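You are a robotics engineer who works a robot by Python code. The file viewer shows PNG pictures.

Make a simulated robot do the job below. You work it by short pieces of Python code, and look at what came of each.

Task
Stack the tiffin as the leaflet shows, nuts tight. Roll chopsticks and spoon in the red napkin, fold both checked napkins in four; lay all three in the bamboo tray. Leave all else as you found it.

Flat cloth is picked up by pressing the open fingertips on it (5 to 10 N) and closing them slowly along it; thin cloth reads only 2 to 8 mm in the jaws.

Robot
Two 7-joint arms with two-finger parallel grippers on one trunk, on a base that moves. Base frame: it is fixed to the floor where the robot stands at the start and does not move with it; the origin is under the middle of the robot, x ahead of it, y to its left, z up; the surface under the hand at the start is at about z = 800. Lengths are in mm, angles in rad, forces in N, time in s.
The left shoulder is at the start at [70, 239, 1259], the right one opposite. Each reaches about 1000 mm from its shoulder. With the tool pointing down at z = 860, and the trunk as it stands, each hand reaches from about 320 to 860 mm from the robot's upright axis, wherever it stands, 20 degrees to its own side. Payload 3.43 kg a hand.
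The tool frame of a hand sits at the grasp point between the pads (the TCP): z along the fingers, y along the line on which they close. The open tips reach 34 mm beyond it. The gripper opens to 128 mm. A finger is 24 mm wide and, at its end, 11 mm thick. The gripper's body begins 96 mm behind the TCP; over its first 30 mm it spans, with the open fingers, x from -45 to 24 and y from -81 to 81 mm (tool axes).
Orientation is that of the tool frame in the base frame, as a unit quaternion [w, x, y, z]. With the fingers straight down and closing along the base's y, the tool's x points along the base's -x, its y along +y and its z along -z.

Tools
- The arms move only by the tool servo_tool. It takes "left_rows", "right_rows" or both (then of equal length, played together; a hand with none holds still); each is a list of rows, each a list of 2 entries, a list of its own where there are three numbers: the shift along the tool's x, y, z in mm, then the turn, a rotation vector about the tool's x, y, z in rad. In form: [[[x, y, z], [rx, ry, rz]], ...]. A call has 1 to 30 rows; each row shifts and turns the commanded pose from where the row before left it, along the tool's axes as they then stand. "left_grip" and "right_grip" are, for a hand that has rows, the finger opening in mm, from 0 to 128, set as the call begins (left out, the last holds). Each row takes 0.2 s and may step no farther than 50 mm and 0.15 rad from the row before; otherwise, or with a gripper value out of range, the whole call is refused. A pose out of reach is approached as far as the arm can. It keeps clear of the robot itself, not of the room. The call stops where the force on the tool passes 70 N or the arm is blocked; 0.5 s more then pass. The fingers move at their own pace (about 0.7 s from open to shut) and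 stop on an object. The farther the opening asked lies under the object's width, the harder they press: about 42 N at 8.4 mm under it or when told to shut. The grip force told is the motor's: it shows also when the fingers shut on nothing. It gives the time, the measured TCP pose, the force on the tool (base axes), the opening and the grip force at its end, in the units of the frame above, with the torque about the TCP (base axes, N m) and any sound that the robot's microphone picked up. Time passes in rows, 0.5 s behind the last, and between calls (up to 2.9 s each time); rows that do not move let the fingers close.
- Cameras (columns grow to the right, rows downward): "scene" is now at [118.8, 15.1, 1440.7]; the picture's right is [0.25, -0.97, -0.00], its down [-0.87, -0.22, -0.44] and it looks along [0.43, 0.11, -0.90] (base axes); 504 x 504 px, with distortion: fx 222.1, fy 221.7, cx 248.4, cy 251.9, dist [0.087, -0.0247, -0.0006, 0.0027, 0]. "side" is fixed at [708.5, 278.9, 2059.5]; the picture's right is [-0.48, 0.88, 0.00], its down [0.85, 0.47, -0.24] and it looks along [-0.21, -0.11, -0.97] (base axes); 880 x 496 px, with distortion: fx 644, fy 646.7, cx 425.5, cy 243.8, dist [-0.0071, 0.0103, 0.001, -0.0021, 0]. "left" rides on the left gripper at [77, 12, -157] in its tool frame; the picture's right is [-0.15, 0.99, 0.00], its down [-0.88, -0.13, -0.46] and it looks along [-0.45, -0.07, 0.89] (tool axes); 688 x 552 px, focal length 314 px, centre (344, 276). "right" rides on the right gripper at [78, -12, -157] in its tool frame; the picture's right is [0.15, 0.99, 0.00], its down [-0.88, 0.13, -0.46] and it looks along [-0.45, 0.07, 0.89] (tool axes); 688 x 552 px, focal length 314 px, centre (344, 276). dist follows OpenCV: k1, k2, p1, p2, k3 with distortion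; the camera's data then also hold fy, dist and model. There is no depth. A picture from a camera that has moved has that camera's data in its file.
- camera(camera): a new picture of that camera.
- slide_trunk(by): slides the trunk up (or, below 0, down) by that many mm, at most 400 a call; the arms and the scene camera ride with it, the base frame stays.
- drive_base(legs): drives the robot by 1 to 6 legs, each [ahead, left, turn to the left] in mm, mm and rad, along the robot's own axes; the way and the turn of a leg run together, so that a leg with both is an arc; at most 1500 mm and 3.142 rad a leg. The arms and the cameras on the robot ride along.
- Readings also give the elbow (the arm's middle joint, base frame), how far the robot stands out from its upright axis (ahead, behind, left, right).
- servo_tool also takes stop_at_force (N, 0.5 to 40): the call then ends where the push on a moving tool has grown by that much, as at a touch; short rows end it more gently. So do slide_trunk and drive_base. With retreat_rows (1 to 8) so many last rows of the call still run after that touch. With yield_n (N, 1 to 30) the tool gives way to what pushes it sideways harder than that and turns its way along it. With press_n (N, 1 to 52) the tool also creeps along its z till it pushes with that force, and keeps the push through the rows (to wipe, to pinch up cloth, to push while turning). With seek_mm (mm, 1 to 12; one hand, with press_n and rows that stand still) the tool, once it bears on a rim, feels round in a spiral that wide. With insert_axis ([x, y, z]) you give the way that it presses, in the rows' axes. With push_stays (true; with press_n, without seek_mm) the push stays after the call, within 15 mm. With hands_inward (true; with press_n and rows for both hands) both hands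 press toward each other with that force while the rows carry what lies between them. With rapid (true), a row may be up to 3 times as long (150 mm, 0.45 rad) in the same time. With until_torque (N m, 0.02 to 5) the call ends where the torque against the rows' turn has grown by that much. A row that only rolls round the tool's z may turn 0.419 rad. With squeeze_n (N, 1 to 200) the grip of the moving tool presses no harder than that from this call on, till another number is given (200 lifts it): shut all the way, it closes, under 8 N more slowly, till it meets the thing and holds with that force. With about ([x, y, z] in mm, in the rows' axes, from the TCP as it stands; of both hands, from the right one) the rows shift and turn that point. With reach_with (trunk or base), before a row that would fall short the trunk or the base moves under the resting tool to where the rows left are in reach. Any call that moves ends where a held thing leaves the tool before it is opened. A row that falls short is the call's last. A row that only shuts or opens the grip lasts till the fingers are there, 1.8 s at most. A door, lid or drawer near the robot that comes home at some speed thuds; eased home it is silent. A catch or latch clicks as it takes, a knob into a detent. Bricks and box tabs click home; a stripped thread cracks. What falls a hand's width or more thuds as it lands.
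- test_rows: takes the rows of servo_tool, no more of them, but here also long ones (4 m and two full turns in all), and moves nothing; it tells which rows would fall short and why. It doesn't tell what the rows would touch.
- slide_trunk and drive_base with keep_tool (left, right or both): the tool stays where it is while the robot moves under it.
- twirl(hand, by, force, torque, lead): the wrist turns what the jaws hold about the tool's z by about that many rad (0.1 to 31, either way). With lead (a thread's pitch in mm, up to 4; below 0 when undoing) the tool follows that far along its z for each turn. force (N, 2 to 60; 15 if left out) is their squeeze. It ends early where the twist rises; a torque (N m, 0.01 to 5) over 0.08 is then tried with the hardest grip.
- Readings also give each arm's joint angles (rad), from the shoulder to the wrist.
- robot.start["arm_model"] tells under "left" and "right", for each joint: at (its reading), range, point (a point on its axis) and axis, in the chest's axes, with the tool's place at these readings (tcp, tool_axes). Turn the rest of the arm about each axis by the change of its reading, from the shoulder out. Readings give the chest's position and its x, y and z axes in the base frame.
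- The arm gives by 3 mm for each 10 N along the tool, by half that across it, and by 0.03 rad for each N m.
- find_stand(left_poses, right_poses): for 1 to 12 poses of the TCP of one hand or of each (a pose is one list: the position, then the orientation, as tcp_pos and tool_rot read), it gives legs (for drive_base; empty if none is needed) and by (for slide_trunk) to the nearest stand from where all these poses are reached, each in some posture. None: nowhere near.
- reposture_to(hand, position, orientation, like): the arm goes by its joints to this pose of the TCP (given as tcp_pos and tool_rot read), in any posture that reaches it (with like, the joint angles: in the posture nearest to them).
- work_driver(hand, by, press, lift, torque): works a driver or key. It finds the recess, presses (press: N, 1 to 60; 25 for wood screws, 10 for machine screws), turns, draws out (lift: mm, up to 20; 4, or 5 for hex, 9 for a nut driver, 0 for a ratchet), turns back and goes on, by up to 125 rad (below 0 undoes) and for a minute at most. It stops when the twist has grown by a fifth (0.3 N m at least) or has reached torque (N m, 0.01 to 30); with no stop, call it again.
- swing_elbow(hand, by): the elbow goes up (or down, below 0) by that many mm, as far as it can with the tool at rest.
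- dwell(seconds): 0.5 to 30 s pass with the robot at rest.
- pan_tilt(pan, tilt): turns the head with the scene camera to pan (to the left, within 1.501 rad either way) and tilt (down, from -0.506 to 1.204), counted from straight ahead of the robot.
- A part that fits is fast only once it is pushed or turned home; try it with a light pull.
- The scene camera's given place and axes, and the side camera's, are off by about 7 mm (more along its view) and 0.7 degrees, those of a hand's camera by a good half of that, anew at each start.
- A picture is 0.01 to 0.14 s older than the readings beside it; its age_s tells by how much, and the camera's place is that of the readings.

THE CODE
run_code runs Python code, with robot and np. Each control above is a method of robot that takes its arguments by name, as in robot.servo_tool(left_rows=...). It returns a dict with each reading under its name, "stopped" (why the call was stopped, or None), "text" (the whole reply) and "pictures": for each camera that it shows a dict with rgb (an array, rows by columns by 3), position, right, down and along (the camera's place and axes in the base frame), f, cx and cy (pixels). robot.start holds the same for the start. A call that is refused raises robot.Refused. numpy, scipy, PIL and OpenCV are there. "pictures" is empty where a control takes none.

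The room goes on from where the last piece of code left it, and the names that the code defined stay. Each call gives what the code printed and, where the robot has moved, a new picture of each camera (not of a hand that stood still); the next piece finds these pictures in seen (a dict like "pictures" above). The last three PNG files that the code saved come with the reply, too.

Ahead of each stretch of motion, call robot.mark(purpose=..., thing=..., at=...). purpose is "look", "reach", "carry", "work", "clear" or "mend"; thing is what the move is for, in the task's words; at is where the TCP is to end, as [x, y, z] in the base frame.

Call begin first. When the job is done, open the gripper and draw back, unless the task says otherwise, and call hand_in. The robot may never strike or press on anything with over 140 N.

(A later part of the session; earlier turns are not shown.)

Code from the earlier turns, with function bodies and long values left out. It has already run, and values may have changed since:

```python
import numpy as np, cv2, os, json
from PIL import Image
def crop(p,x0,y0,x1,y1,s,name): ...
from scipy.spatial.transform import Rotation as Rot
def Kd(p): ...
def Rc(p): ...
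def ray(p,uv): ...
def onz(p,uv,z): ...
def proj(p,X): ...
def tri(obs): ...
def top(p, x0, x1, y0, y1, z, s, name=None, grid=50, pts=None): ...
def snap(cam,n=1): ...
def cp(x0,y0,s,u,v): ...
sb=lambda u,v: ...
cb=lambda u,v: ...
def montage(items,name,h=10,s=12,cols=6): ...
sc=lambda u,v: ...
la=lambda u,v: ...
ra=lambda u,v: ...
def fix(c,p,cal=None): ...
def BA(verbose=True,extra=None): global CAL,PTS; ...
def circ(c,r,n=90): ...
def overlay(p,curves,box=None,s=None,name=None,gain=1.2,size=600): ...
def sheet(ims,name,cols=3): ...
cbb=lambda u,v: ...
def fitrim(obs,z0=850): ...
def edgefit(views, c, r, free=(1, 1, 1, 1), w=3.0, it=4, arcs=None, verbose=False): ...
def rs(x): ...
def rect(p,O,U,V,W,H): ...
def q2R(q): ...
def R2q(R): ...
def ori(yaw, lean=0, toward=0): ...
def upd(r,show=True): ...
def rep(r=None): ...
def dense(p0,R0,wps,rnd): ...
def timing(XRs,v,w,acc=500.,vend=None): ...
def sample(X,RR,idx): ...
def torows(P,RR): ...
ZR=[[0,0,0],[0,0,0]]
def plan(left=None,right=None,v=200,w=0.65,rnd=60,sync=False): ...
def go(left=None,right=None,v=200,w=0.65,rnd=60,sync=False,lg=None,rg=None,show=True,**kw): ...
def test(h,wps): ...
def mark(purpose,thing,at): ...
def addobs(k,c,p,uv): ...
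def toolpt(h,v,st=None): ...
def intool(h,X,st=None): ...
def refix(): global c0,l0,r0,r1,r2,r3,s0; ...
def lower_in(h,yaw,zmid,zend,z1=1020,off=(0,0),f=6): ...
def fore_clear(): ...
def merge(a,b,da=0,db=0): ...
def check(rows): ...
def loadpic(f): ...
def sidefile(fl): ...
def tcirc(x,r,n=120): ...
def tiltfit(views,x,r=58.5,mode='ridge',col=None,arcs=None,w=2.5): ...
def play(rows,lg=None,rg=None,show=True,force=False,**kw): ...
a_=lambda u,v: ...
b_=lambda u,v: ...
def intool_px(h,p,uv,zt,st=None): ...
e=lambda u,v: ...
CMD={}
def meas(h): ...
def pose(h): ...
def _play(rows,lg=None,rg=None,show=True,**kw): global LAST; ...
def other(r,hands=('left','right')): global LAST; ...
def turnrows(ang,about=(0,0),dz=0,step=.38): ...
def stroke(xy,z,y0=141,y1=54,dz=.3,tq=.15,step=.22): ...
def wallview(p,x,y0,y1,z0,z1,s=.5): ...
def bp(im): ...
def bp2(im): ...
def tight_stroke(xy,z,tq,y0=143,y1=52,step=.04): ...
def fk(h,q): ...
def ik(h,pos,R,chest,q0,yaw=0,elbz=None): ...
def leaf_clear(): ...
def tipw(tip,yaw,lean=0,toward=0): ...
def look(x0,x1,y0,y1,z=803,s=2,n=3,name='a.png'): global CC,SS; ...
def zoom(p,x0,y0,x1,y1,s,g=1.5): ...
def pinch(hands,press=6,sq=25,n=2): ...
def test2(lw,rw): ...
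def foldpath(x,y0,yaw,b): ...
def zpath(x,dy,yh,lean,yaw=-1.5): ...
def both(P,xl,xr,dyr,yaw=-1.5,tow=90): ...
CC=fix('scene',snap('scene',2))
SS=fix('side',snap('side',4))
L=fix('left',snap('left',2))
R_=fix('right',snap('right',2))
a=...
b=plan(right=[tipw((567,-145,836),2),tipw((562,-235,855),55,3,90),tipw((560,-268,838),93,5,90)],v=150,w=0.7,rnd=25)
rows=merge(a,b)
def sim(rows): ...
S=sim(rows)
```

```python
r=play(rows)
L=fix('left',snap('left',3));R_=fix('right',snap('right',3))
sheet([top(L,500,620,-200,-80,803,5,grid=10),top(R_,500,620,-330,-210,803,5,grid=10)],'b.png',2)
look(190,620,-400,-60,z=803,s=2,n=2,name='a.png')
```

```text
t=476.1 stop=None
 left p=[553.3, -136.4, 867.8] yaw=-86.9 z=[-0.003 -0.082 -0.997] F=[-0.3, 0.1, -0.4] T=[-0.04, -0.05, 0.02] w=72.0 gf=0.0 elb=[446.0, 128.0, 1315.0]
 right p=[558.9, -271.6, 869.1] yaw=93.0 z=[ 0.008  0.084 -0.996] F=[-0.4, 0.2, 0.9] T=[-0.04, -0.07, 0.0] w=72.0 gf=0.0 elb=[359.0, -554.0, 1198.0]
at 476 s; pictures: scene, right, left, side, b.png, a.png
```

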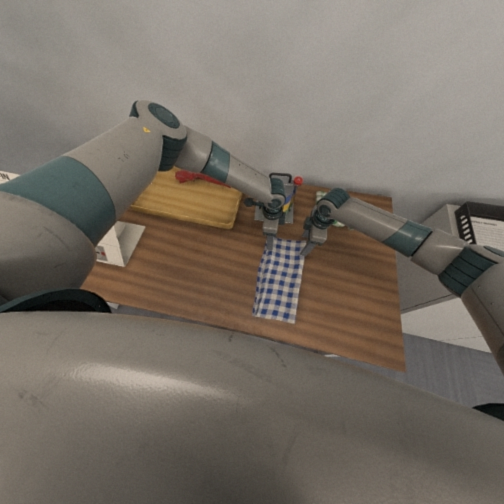

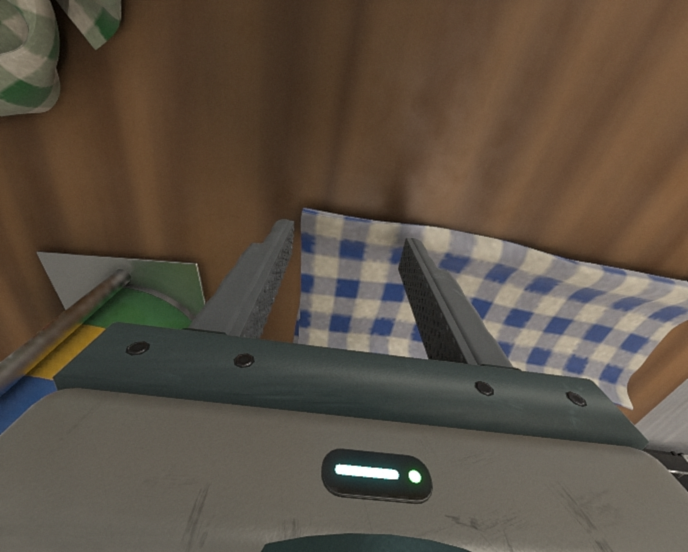

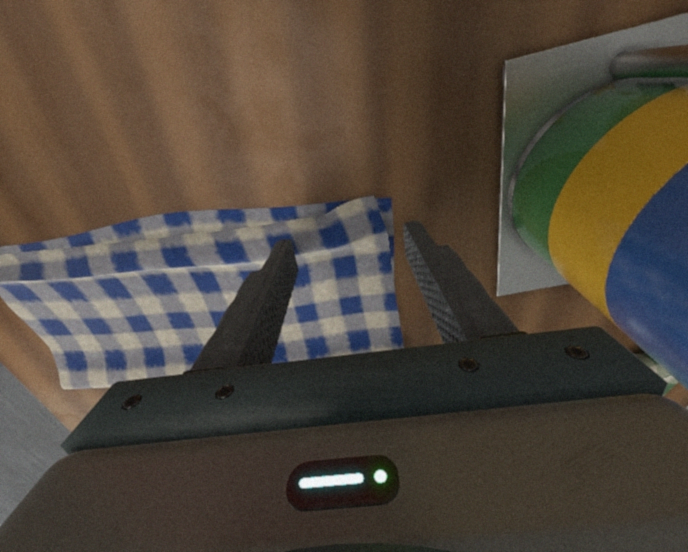

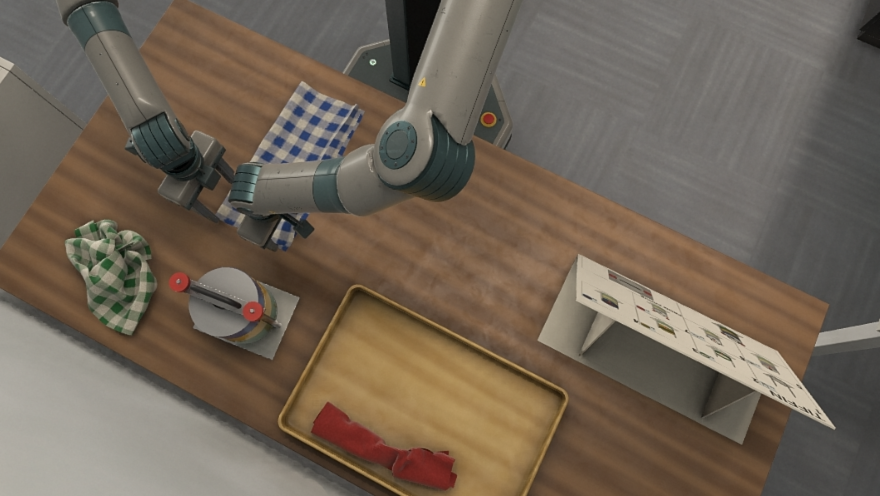

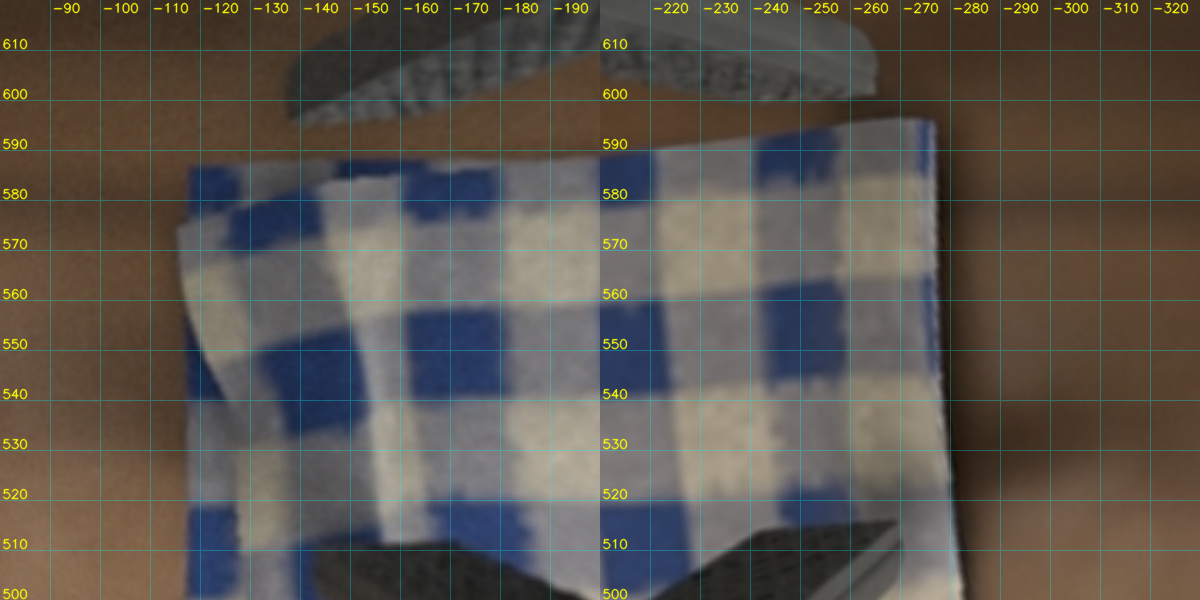

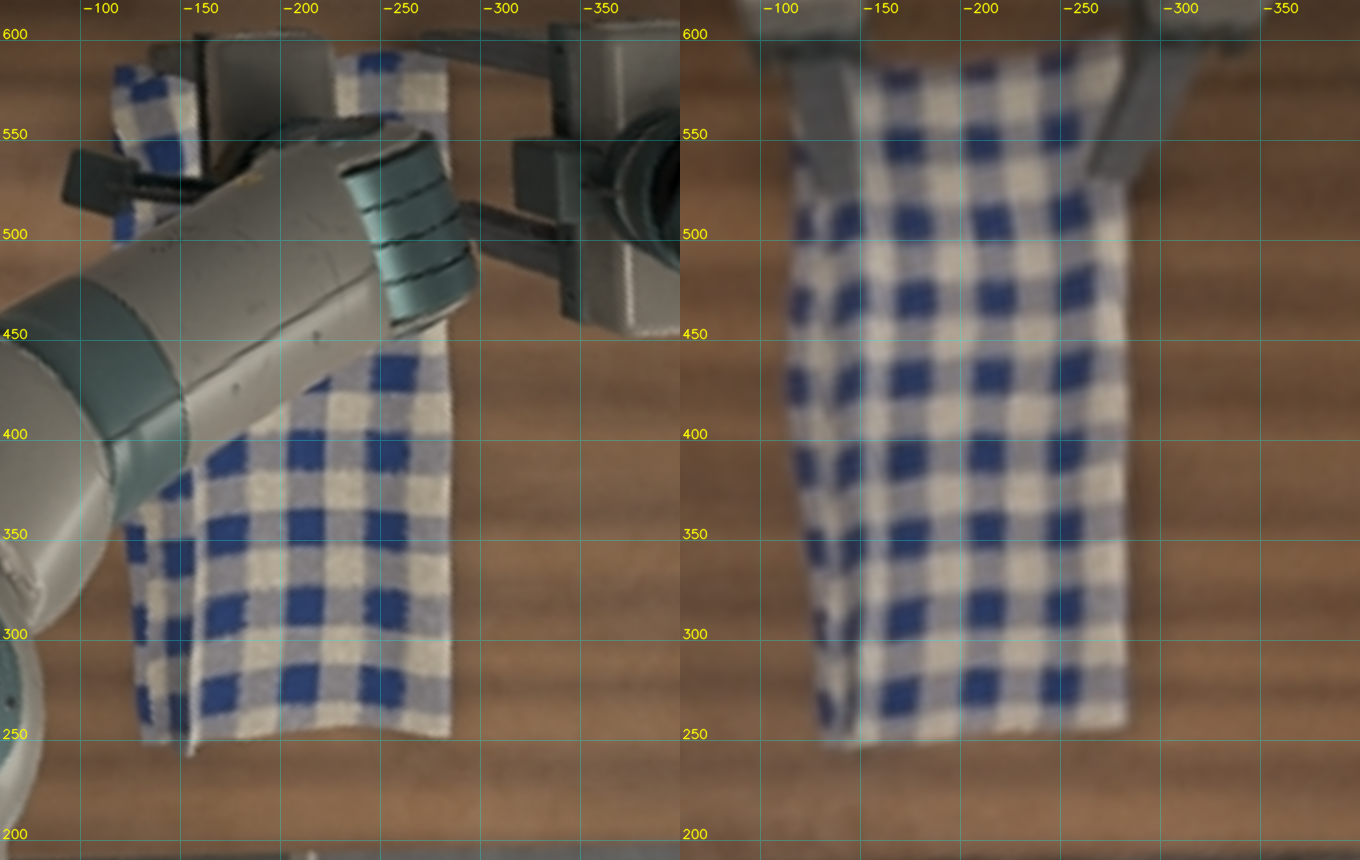

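```python
mark('reach','blue checked napkin',(565,-262,837))
r=go(left=[tipw((555.5,-141,807),-87,2.5,-90)],right=[tipw((565,-261,807),93,2.5,90)],v=60,lg=40,rg=40)
if not r['stopped']:
    r=play({h:[ZR]*3 for h in('left','right')},press_n=8,force=True)
    r=pinch(['left','right'],press=8,n=1)
L=fix('left',snap('left',2));R_=fix('right',snap('right',2))
sheet([cv2.resize(L['rgb'][130:370,200:470],None,fx=3,fy=3,interpolation=cv2.INTER_CUBIC),cv2.resize(R_['rgb'][130:370,230:500],None,fx=3,fy=3,interpolation=cv2.INTER_CUBIC)],'a.png',2)
```

```text
t=478.3 stop=None
 left p=[555.9, -139.4, 839.6] yaw=-87.0 z=[-0.003 -0.041 -0.999] F=[-0.4, -0.1, -0.3] T=[0.0, -0.06, 0.01] w=39.0 gf=0.1 elb=[440.0, 107.0, 1293.0]
 right p=[565.0, -262.7, 839.1] yaw=93.1 z=[ 0.002  0.045 -0.999] F=[0.0, 0.1, 0.8] T=[-0.03, -0.02, 0.01] w=39.0 gf=0.0 elb=[362.0, -525.0, 1187.0]
t=479.5 stop=None
 left p=[556.0, -139.4, 836.1] yaw=-87.0 z=[ 0.001 -0.037 -0.999] F=[-0.9, 3.2, 14.0] T=[0.17, -0.02, 0.02] w=39.0 gf=0.1 elb=[439.0, 104.0, 1289.0]
 right p=[564.7, -261.9, 836.3] yaw=93.0 z=[ 0.006  0.044 -0.999] F=[0.5, -1.2, 5.5] T=[-0.06, 0.0, -0.01] w=39.0 gf=0.0 elb=[362.0, -522.0, 1186.0]
t=483.4 stop=None
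 left p=[555.5, -140.4, 836.2] yaw=-87.2 z=[-0.    -0.038 -0.999] F=[-1.1, 0.4, 7.9] T=[0.08, 0.0, 0.04] w=2.2 gf=6.4 elb=[439.0, 105.0, 1288.0]
 right p=[565.8, -261.4, 836.3] yaw=93.1 z=[ 0.007  0.043 -0.999] F=[0.6, 0.0, 7.8] T=[-0.03, -0.1, 0.0] w=2.8 gf=17.2 elb=[362.0, -521.0, 1185.0]
at 483 s; pictures: scene, right, left, side, a.png
```

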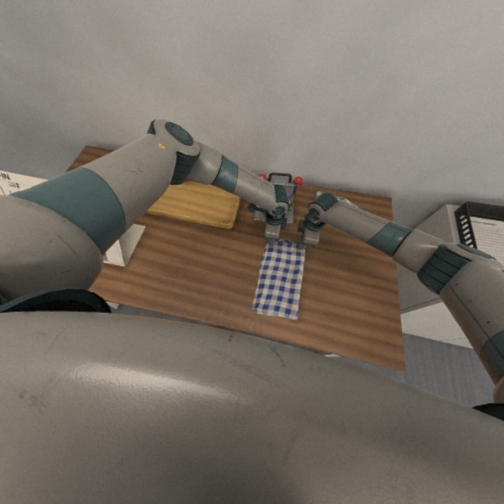

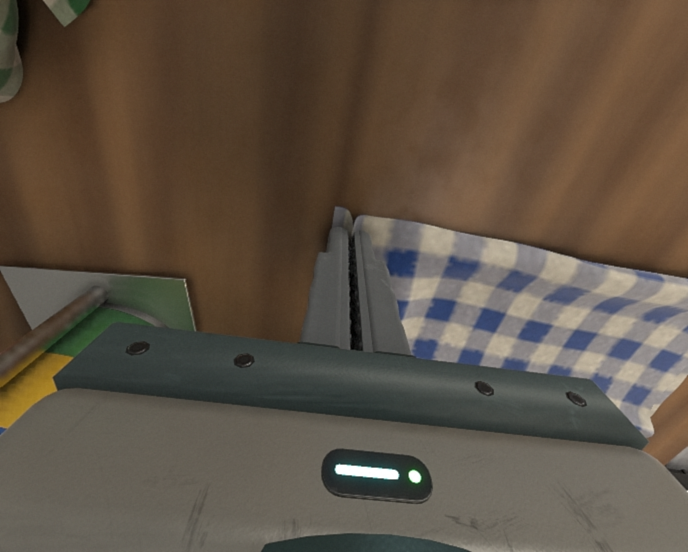

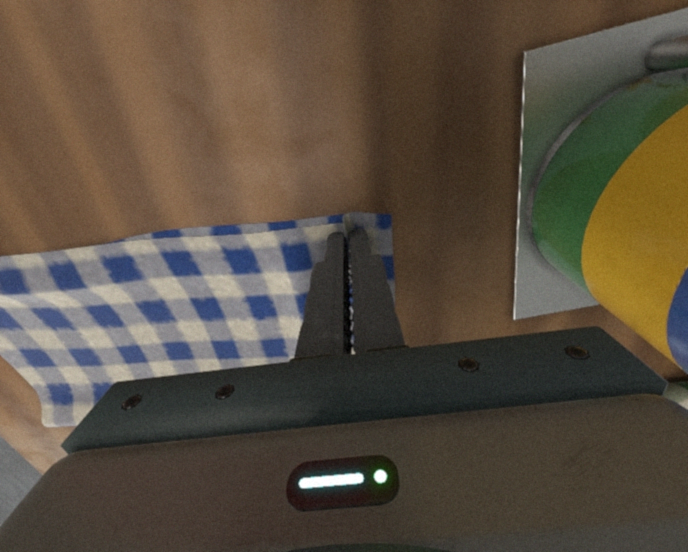

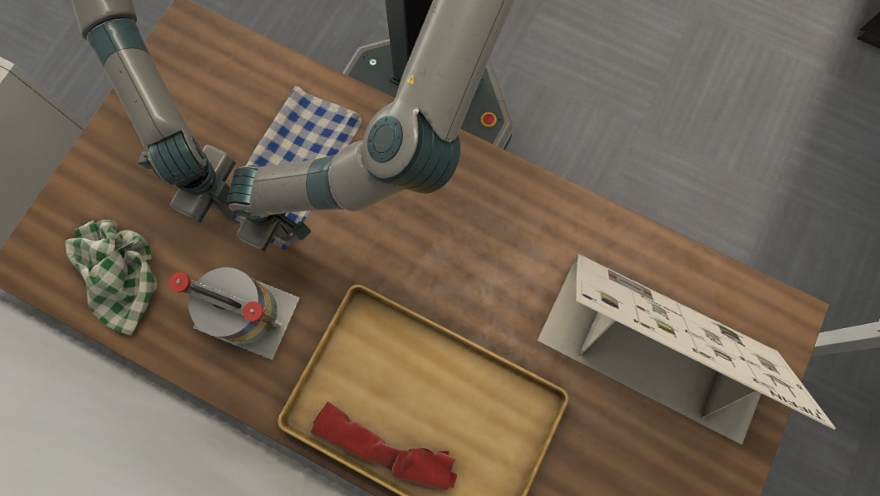

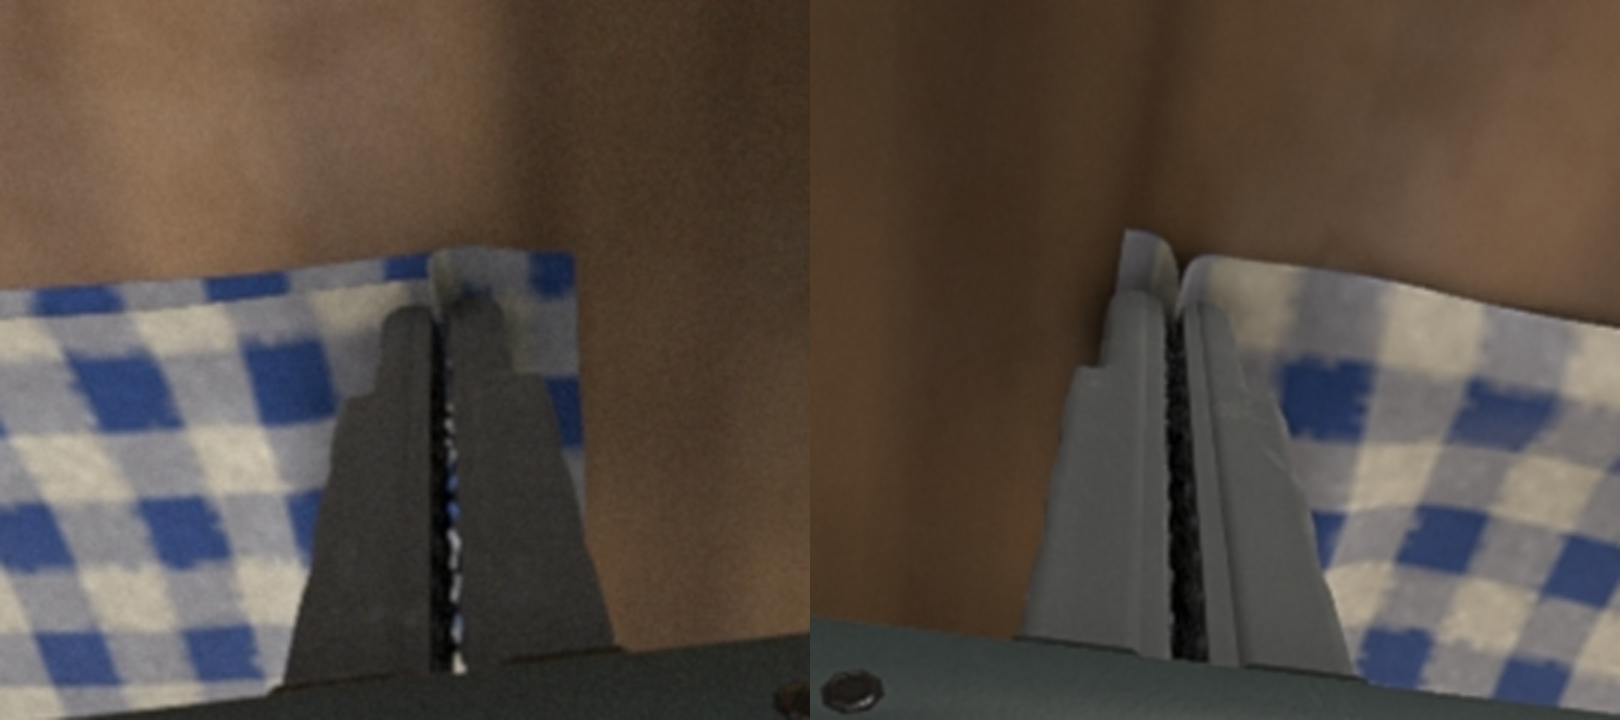

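```python
mark('mend','blue checked napkin',(549,-140,836))
CMD.pop('left',None)
Rl=pose('left')[1]
r=go(left=[((554.5,-140.4,840),None),((549.5,-140.4,839.5),None),((549,-140.4,836),None)],v=25,rnd=2,lg=0,squeeze_n=25)
r=play({'left':[ZR]*2},press_n=6,force=True)
r=play({'left':[ZR]*2},lg=32,force=True)
L=fix('left',snap('left',3))
sheet([top(L,500,620,-200,-80,803,6,grid=10),cv2.resize(L['rgb'][130:370,200:470],None,fx=3,fy=3,interpolation=cv2.INTER_CUBIC)],'b.png',2)
```

```text
t=484.3 stop=None
 left p=[550.4, -140.2, 836.2] yaw=-87.3 z=[ 0.004 -0.04  -0.999] F=[2.1, -0.5, 7.2] T=[0.0, -0.01, 0.0] w=2.0 gf=25.5 elb=[439.0, 107.0, 1289.0]
t=484.8 stop=None
 left p=[550.4, -140.3, 836.2] yaw=-87.3 z=[ 0.001 -0.037 -0.999] F=[2.0, 0.2, 6.9] T=[-0.03, 0.04, 0.0] w=2.0 gf=25.9 elb=[439.0, 107.0, 1289.0]
t=486.4 stop=None
 left p=[550.1, -140.4, 836.9] yaw=-87.3 z=[ 0.001 -0.037 -0.999] F=[0.4, 0.3, 0.0] T=[-0.06, 0.05, 0.01] w=32.0 gf=0.1 elb=[439.0, 107.0, 1290.0]
at 486 s; pictures: scene, left, side, b.png
```

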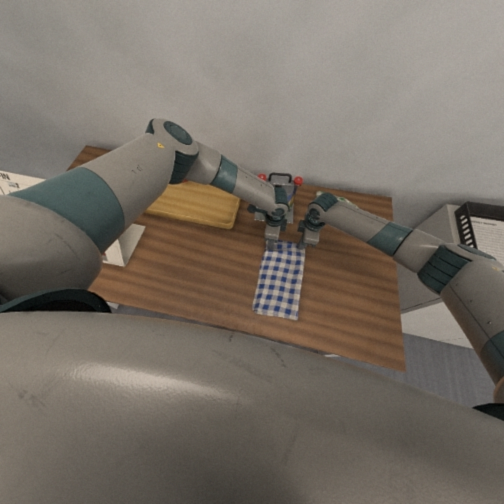

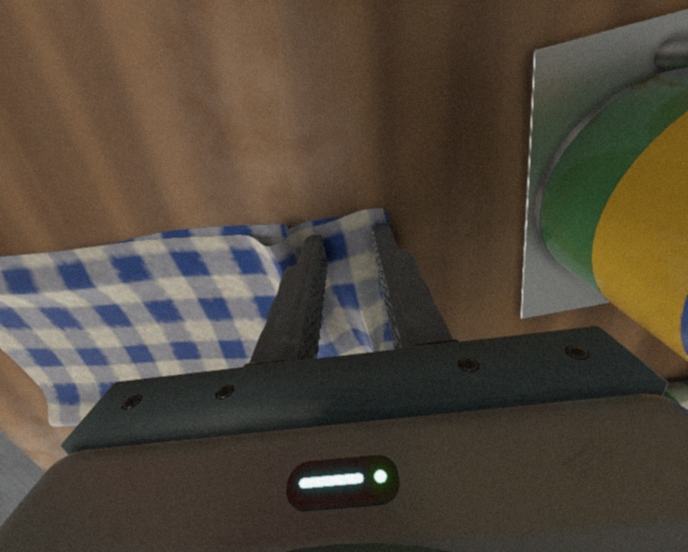

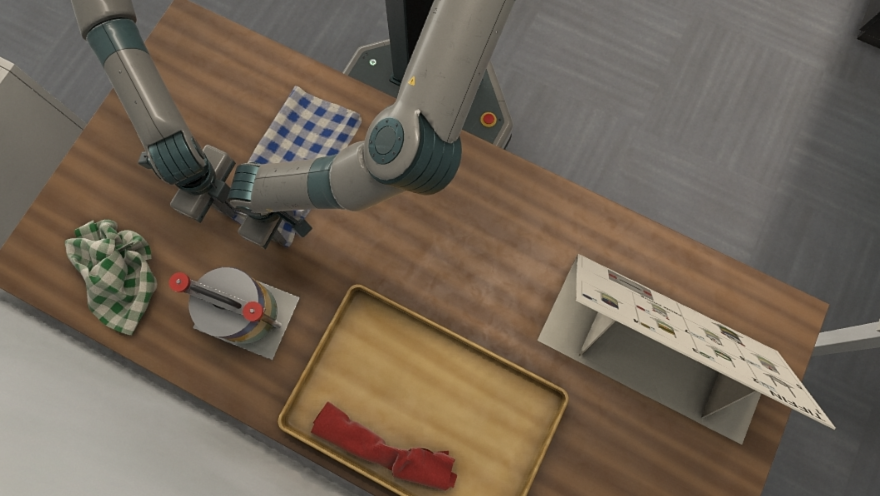

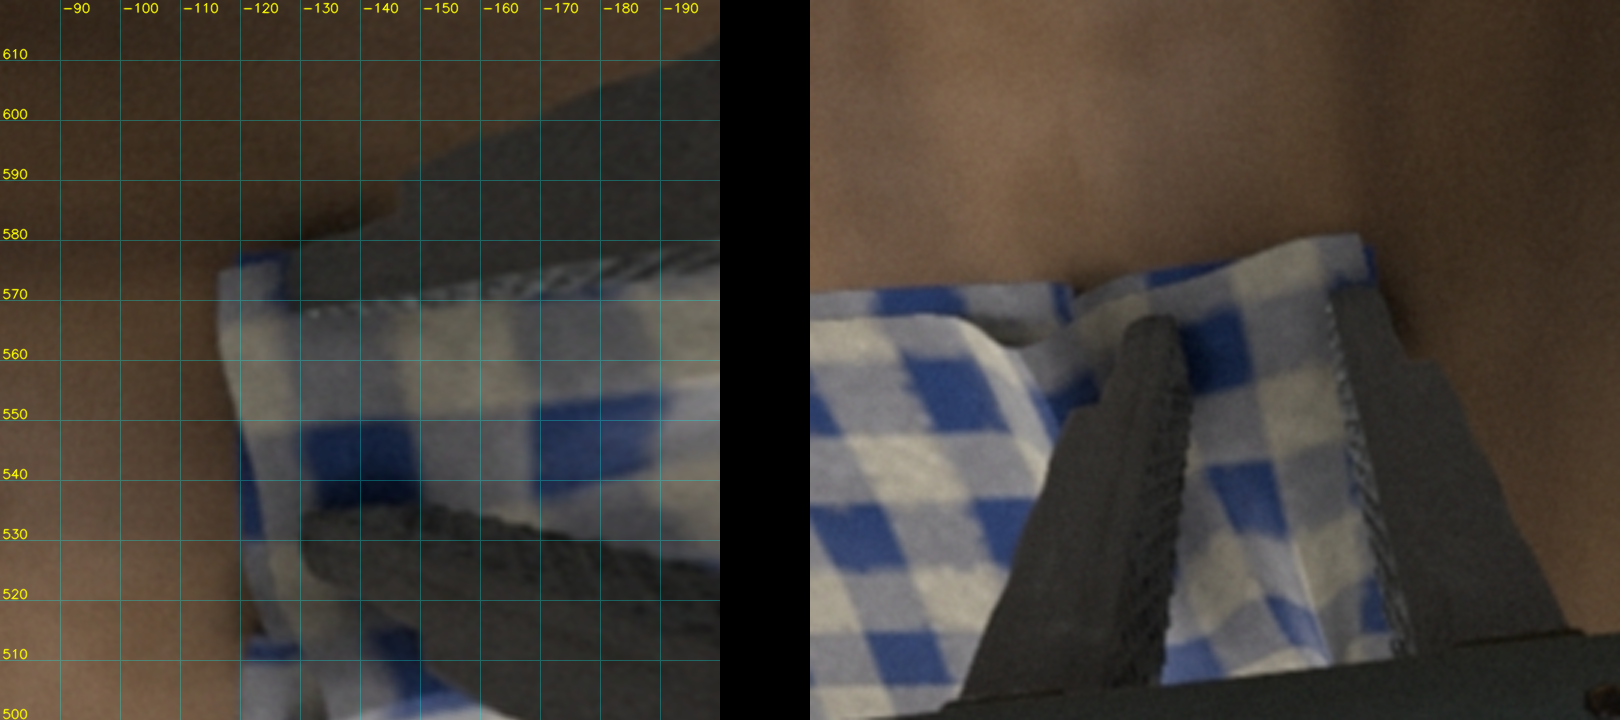

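```python
mark('mend','blue checked napkin',(559,-140,836))
r=go(left=[((551,-140.4,841.5),None)],v=30,show=False)
r=go(left=[tipw((559,-142,806.5),-87.3,3.3,-139)],v=25,lg=48)
L=fix('left',snap('left',3))
sheet([top(L,490,610,-200,-80,802,6,grid=10),cv2.resize(L['rgb'][130:370,200:470],None,fx=3,fy=3,interpolation=cv2.INTER_CUBIC)],'b.png',2)
```

```text
t=488.6 stop=None
 left p=[559.3, -140.6, 838.9] yaw=-87.2 z=[-0.044 -0.041 -0.998] F=[-0.4, 0.0, -0.9] T=[-0.02, -0.06, 0.01] w=48.0 gf=0.0 elb=[437.0, 103.0, 1285.0]
at 489 s; pictures: scene, left, side, b.png
```

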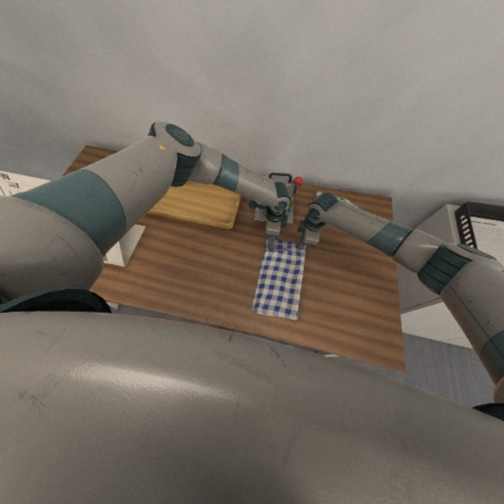

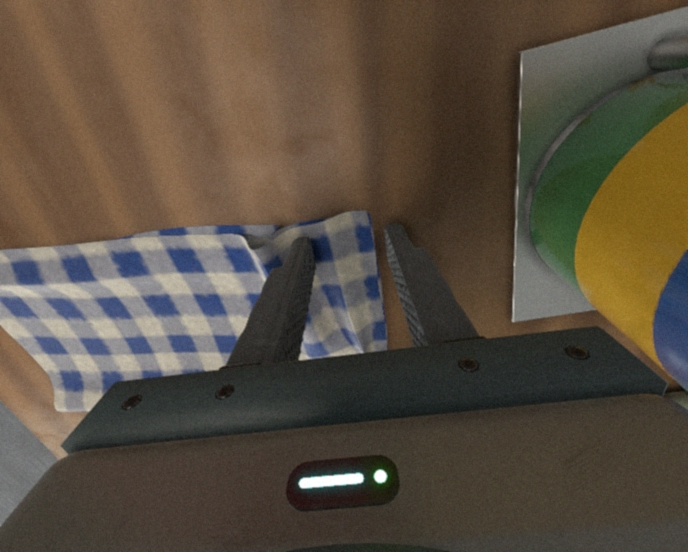

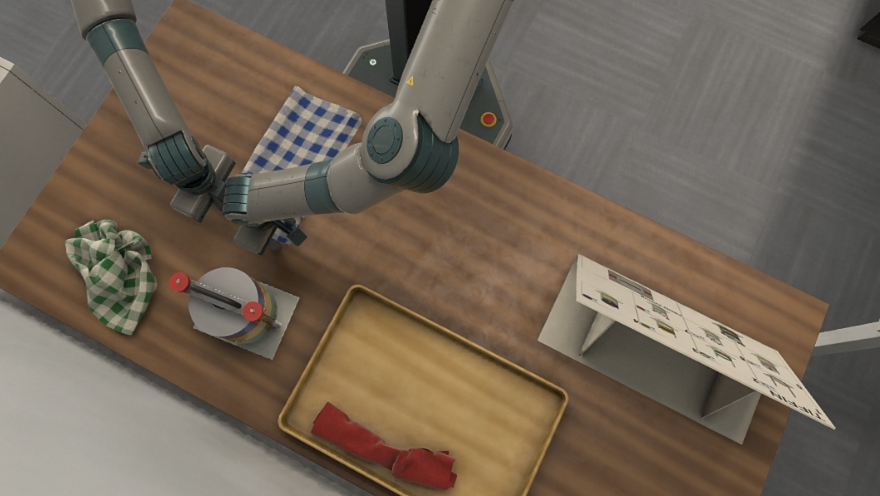

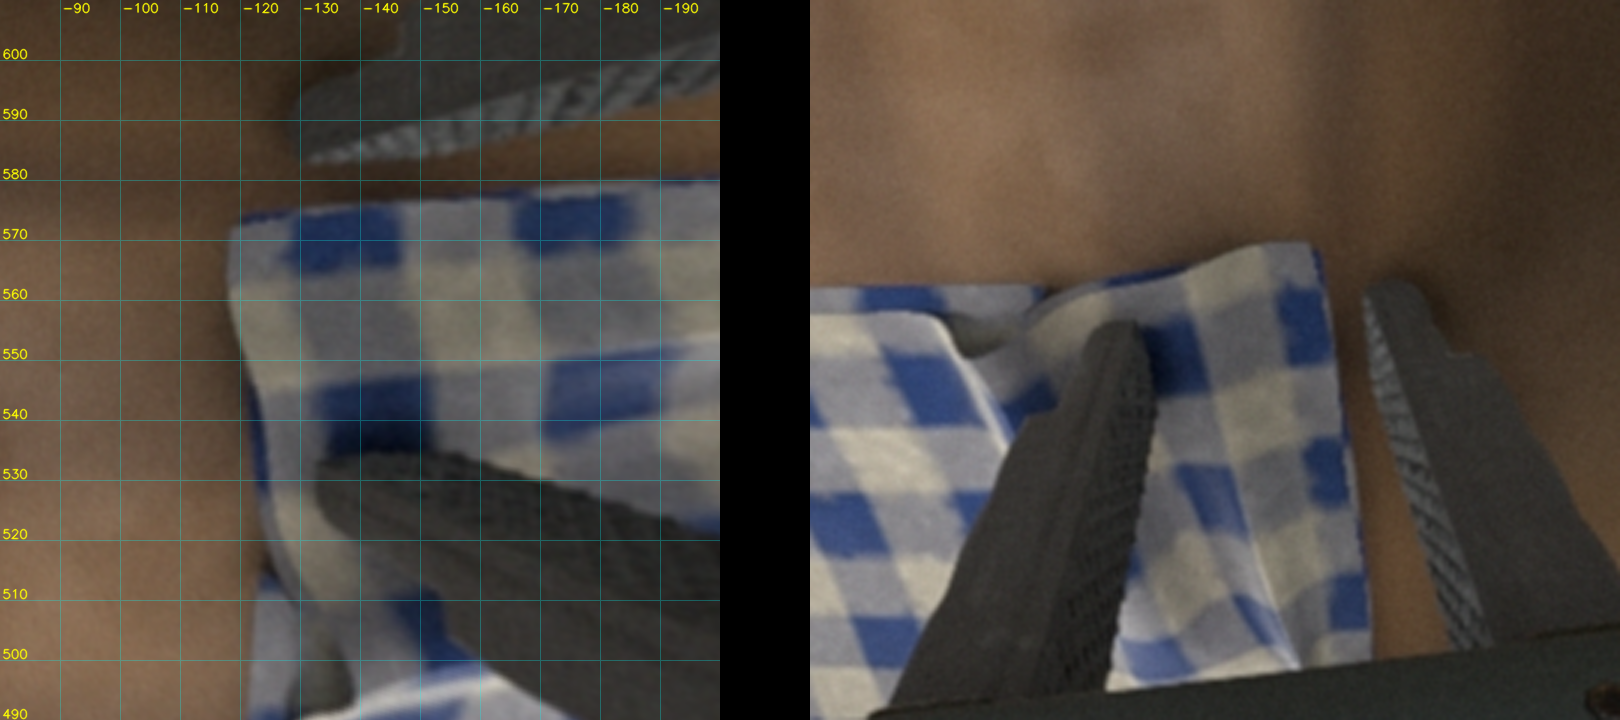

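```python
mark('mend','blue checked napkin',(557,-140,836))
r=go(left=[((557,-140,836.8),None)],v=20,show=False)
r=pinch(['left'],press=8,n=2)
L=fix('left',snap('left',3))
sheet([top(L,490,610,-200,-80,802,6,grid=10),cv2.resize(L['rgb'][130:370,200:470],None,fx=3,fy=3,interpolation=cv2.INTER_CUBIC)],'b.png',2)
```

```text
t=493.4 stop=None
 left p=[556.9, -139.4, 835.6] yaw=-87.1 z=[-0.047 -0.041 -0.998] F=[-1.2, 0.9, 8.0] T=[0.01, 0.14, 0.01] w=11.5 gf=6.8 elb=[436.0, 104.0, 1282.0]
at 493 s; pictures: scene, left, side, b.png
```

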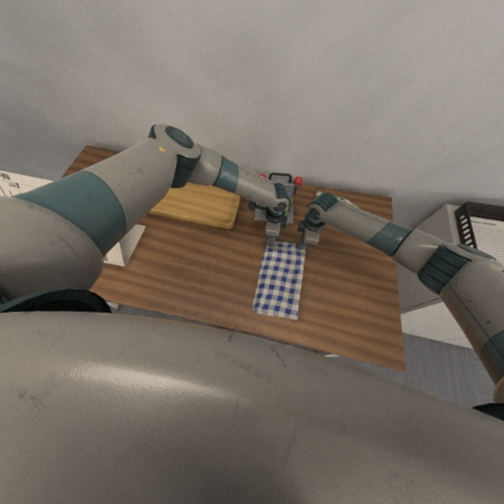

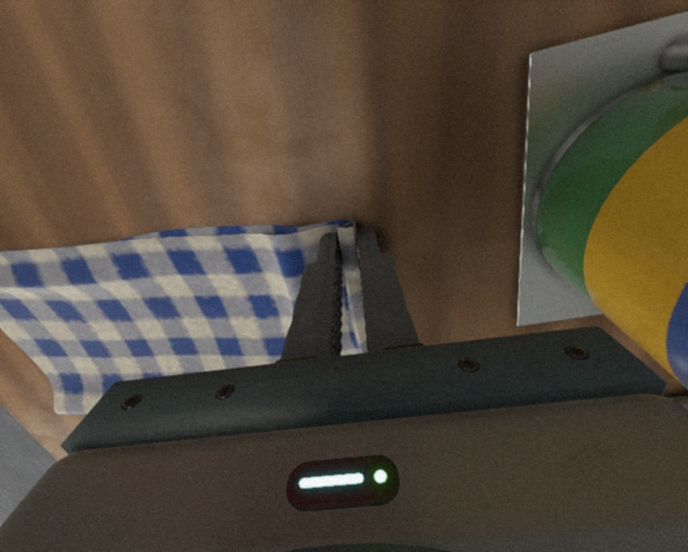

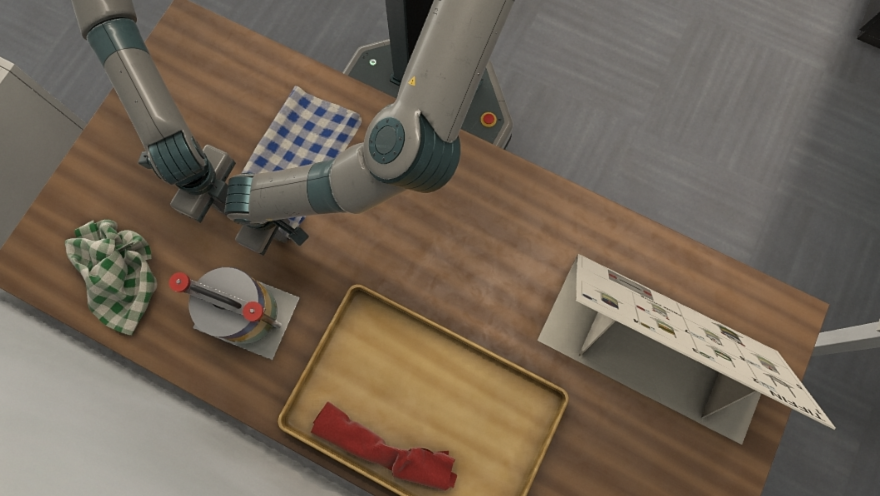

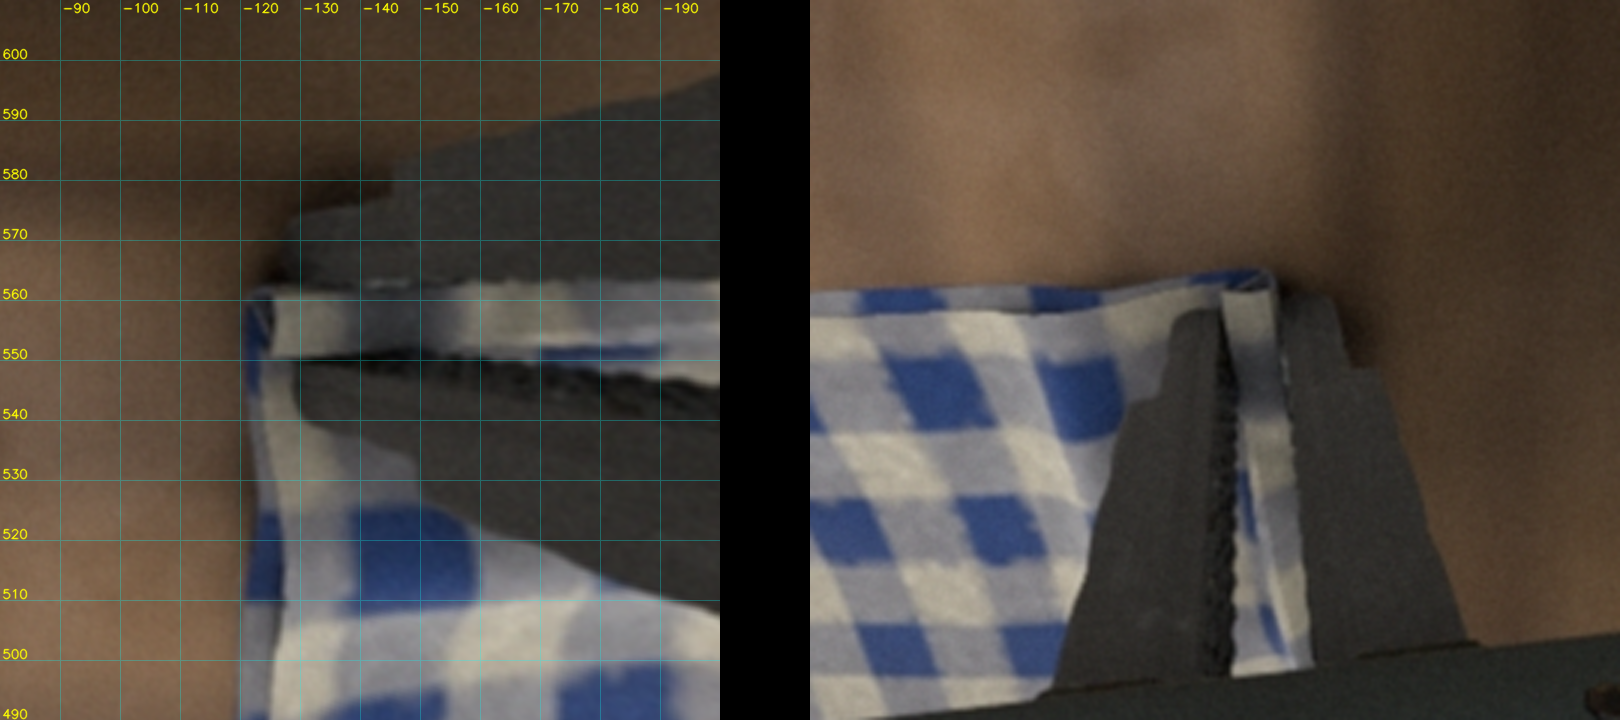

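```python
r=play({h:[ZR]*2 for h in('left','right')},lg=0,rg=0,squeeze_n=25,force=True)
CMD.pop('left',None);CMD.pop('right',None)
mark('carry','blue checked napkin',(520,-200,1175))
r=go(left=[tipw((554,-141,825),-87,3,-110),tipw((540,-141,880),-87,3,-90)],right=[tipw((563,-260,825),93,2.5,90),tipw((547,-260,880),93,3,90)],v=70,rnd=15,sync=True)
L=fix('left',snap('left',2));R_=fix('right',snap('right',2))
sheet([cv2.resize(L['rgb'][100:400,100:500],None,fx=2.2,fy=2.2,interpolation=cv2.INTER_CUBIC),cv2.resize(R_['rgb'][100:400,200:600],None,fx=2.2,fy=2.2,interpolation=cv2.INTER_CUBIC)],'a.png',2)
```

```text
t=494.4 stop=None
 left p=[558.4, -139.4, 835.7] yaw=-87.0 z=[-0.041 -0.038 -0.998] F=[1.9, -0.1, 9.1] T=[0.08, -0.05, 0.0] w=2.8 gf=24.0 elb=[436.0, 104.0, 1282.0]
 right p=[565.8, -261.4, 836.3] yaw=93.1 z=[ 0.003  0.041 -0.999] F=[0.6, 0.3, 7.3] T=[-0.01, -0.11, 0.02] w=2.5 gf=26.2 elb=[362.0, -521.0, 1186.0]
t=496.6 stop=None
 left p=[538.6, -139.1, 910.1] yaw=-87.0 z=[-0.007 -0.054 -0.999] F=[0.0, 0.1, -1.1] T=[-0.06, 0.0, -0.02] w=2.8 gf=23.1 elb=[451.0, 140.0, 1340.0]
 right p=[546.5, -262.2, 910.2] yaw=93.1 z=[-0.001  0.051 -0.999] F=[0.1, 0.2, 0.1] T=[-0.03, 0.02, -0.01] w=2.5 gf=25.7 elb=[367.0, -557.0, 1210.0]
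at 497 s; pictures: scene, right, left, side, a.png
```

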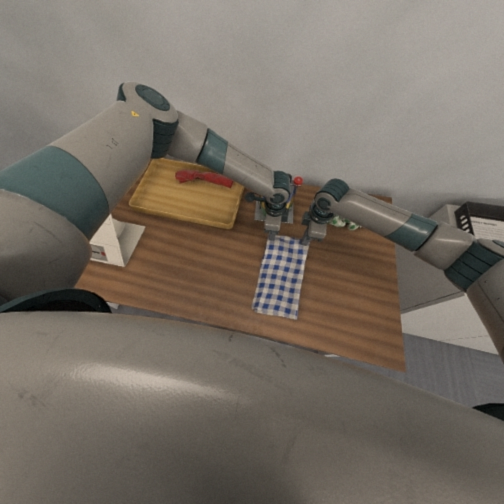

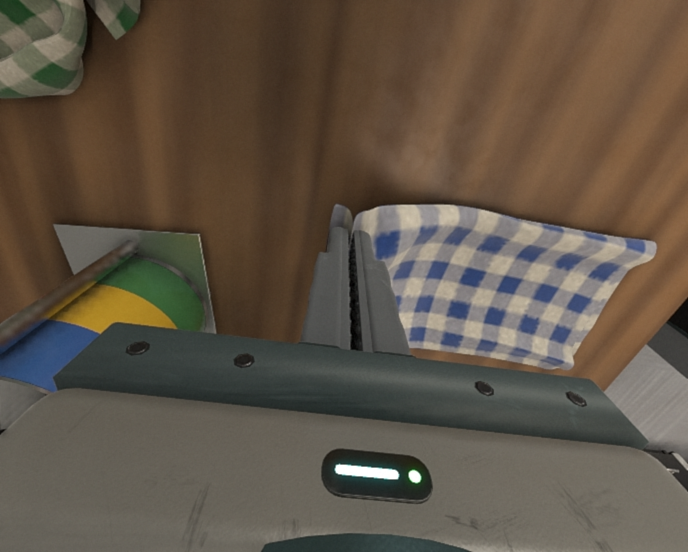

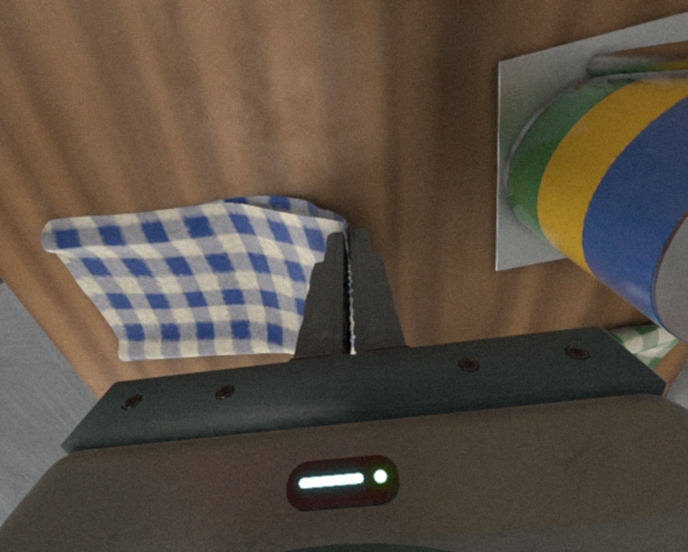

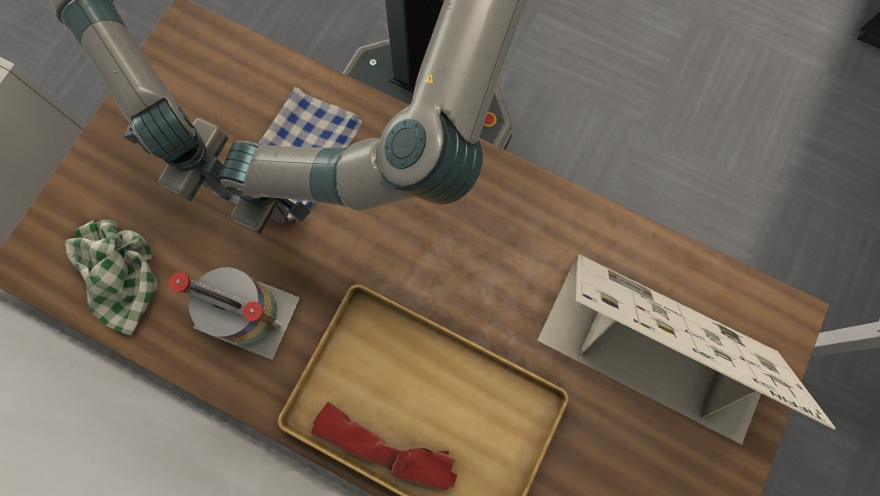

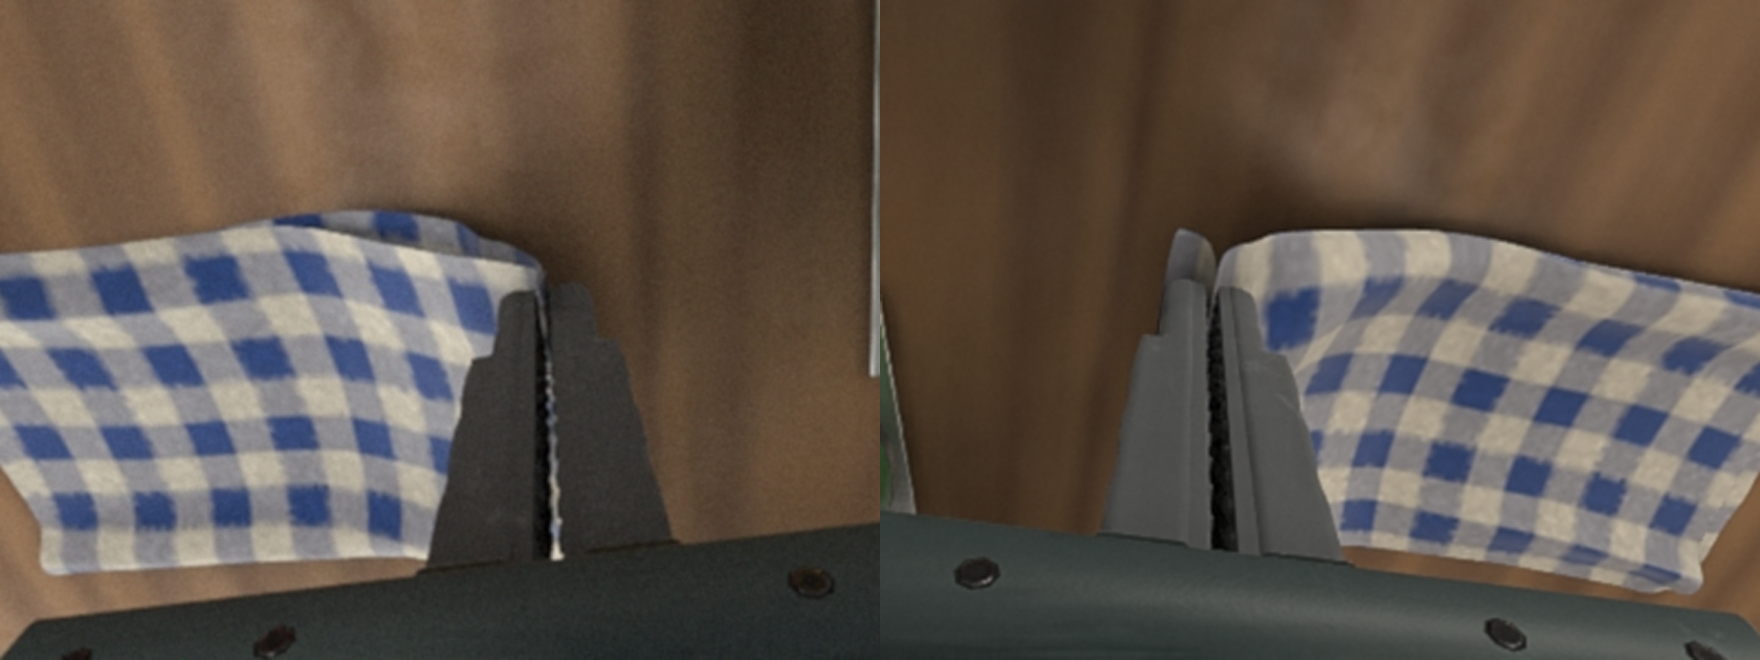

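```python
mark('carry','blue checked napkin',(605,380,1176))
r=go(left=[tipw((520,-141,1000),-87,3,-90),tipw((515,-141,1142),-88.4,3,-90)],right=[tipw((526,-260,1000),93,3,90),tipw((520,-260,1142),91.6,3,90)],v=160,rnd=40,sync=True)
SS=fix('side',snap('side',1));CC=fix('scene',snap('scene',2))
L=fix('left',snap('left',1));R_=fix('right',snap('right',1))
sheet([cv2.resize(SS['rgb'][30:330,100:460],None,fx=2.5,fy=2.5,interpolation=cv2.INTER_CUBIC),cv2.resize(CC['rgb'][130:330,180:380],None,fx=3.75,fy=3.75,interpolation=cv2.INTER_CUBIC)],'a.png',2)
top(SS,540,900,20,520,806,2.5,'b.png')
```

```text
t=499.2 stop=None
 left p=[514.1, -138.6, 1174.3] yaw=-88.6 z=[-0.001 -0.05  -0.999] F=[-0.1, -0.1, -1.2] T=[-0.04, -0.02, 0.01] w=2.8 gf=23.4 elb=[449.0, 189.0, 1519.0]
 right p=[520.2, -262.7, 1174.1] yaw=91.4 z=[-0.001  0.057 -0.998] F=[-0.4, -0.2, 0.2] T=[0.06, -0.08, 0.0] w=2.5 gf=25.9 elb=[417.0, -592.0, 1345.0]
at 500 s; pictures: scene, right, left, side, a.png, b.png
```

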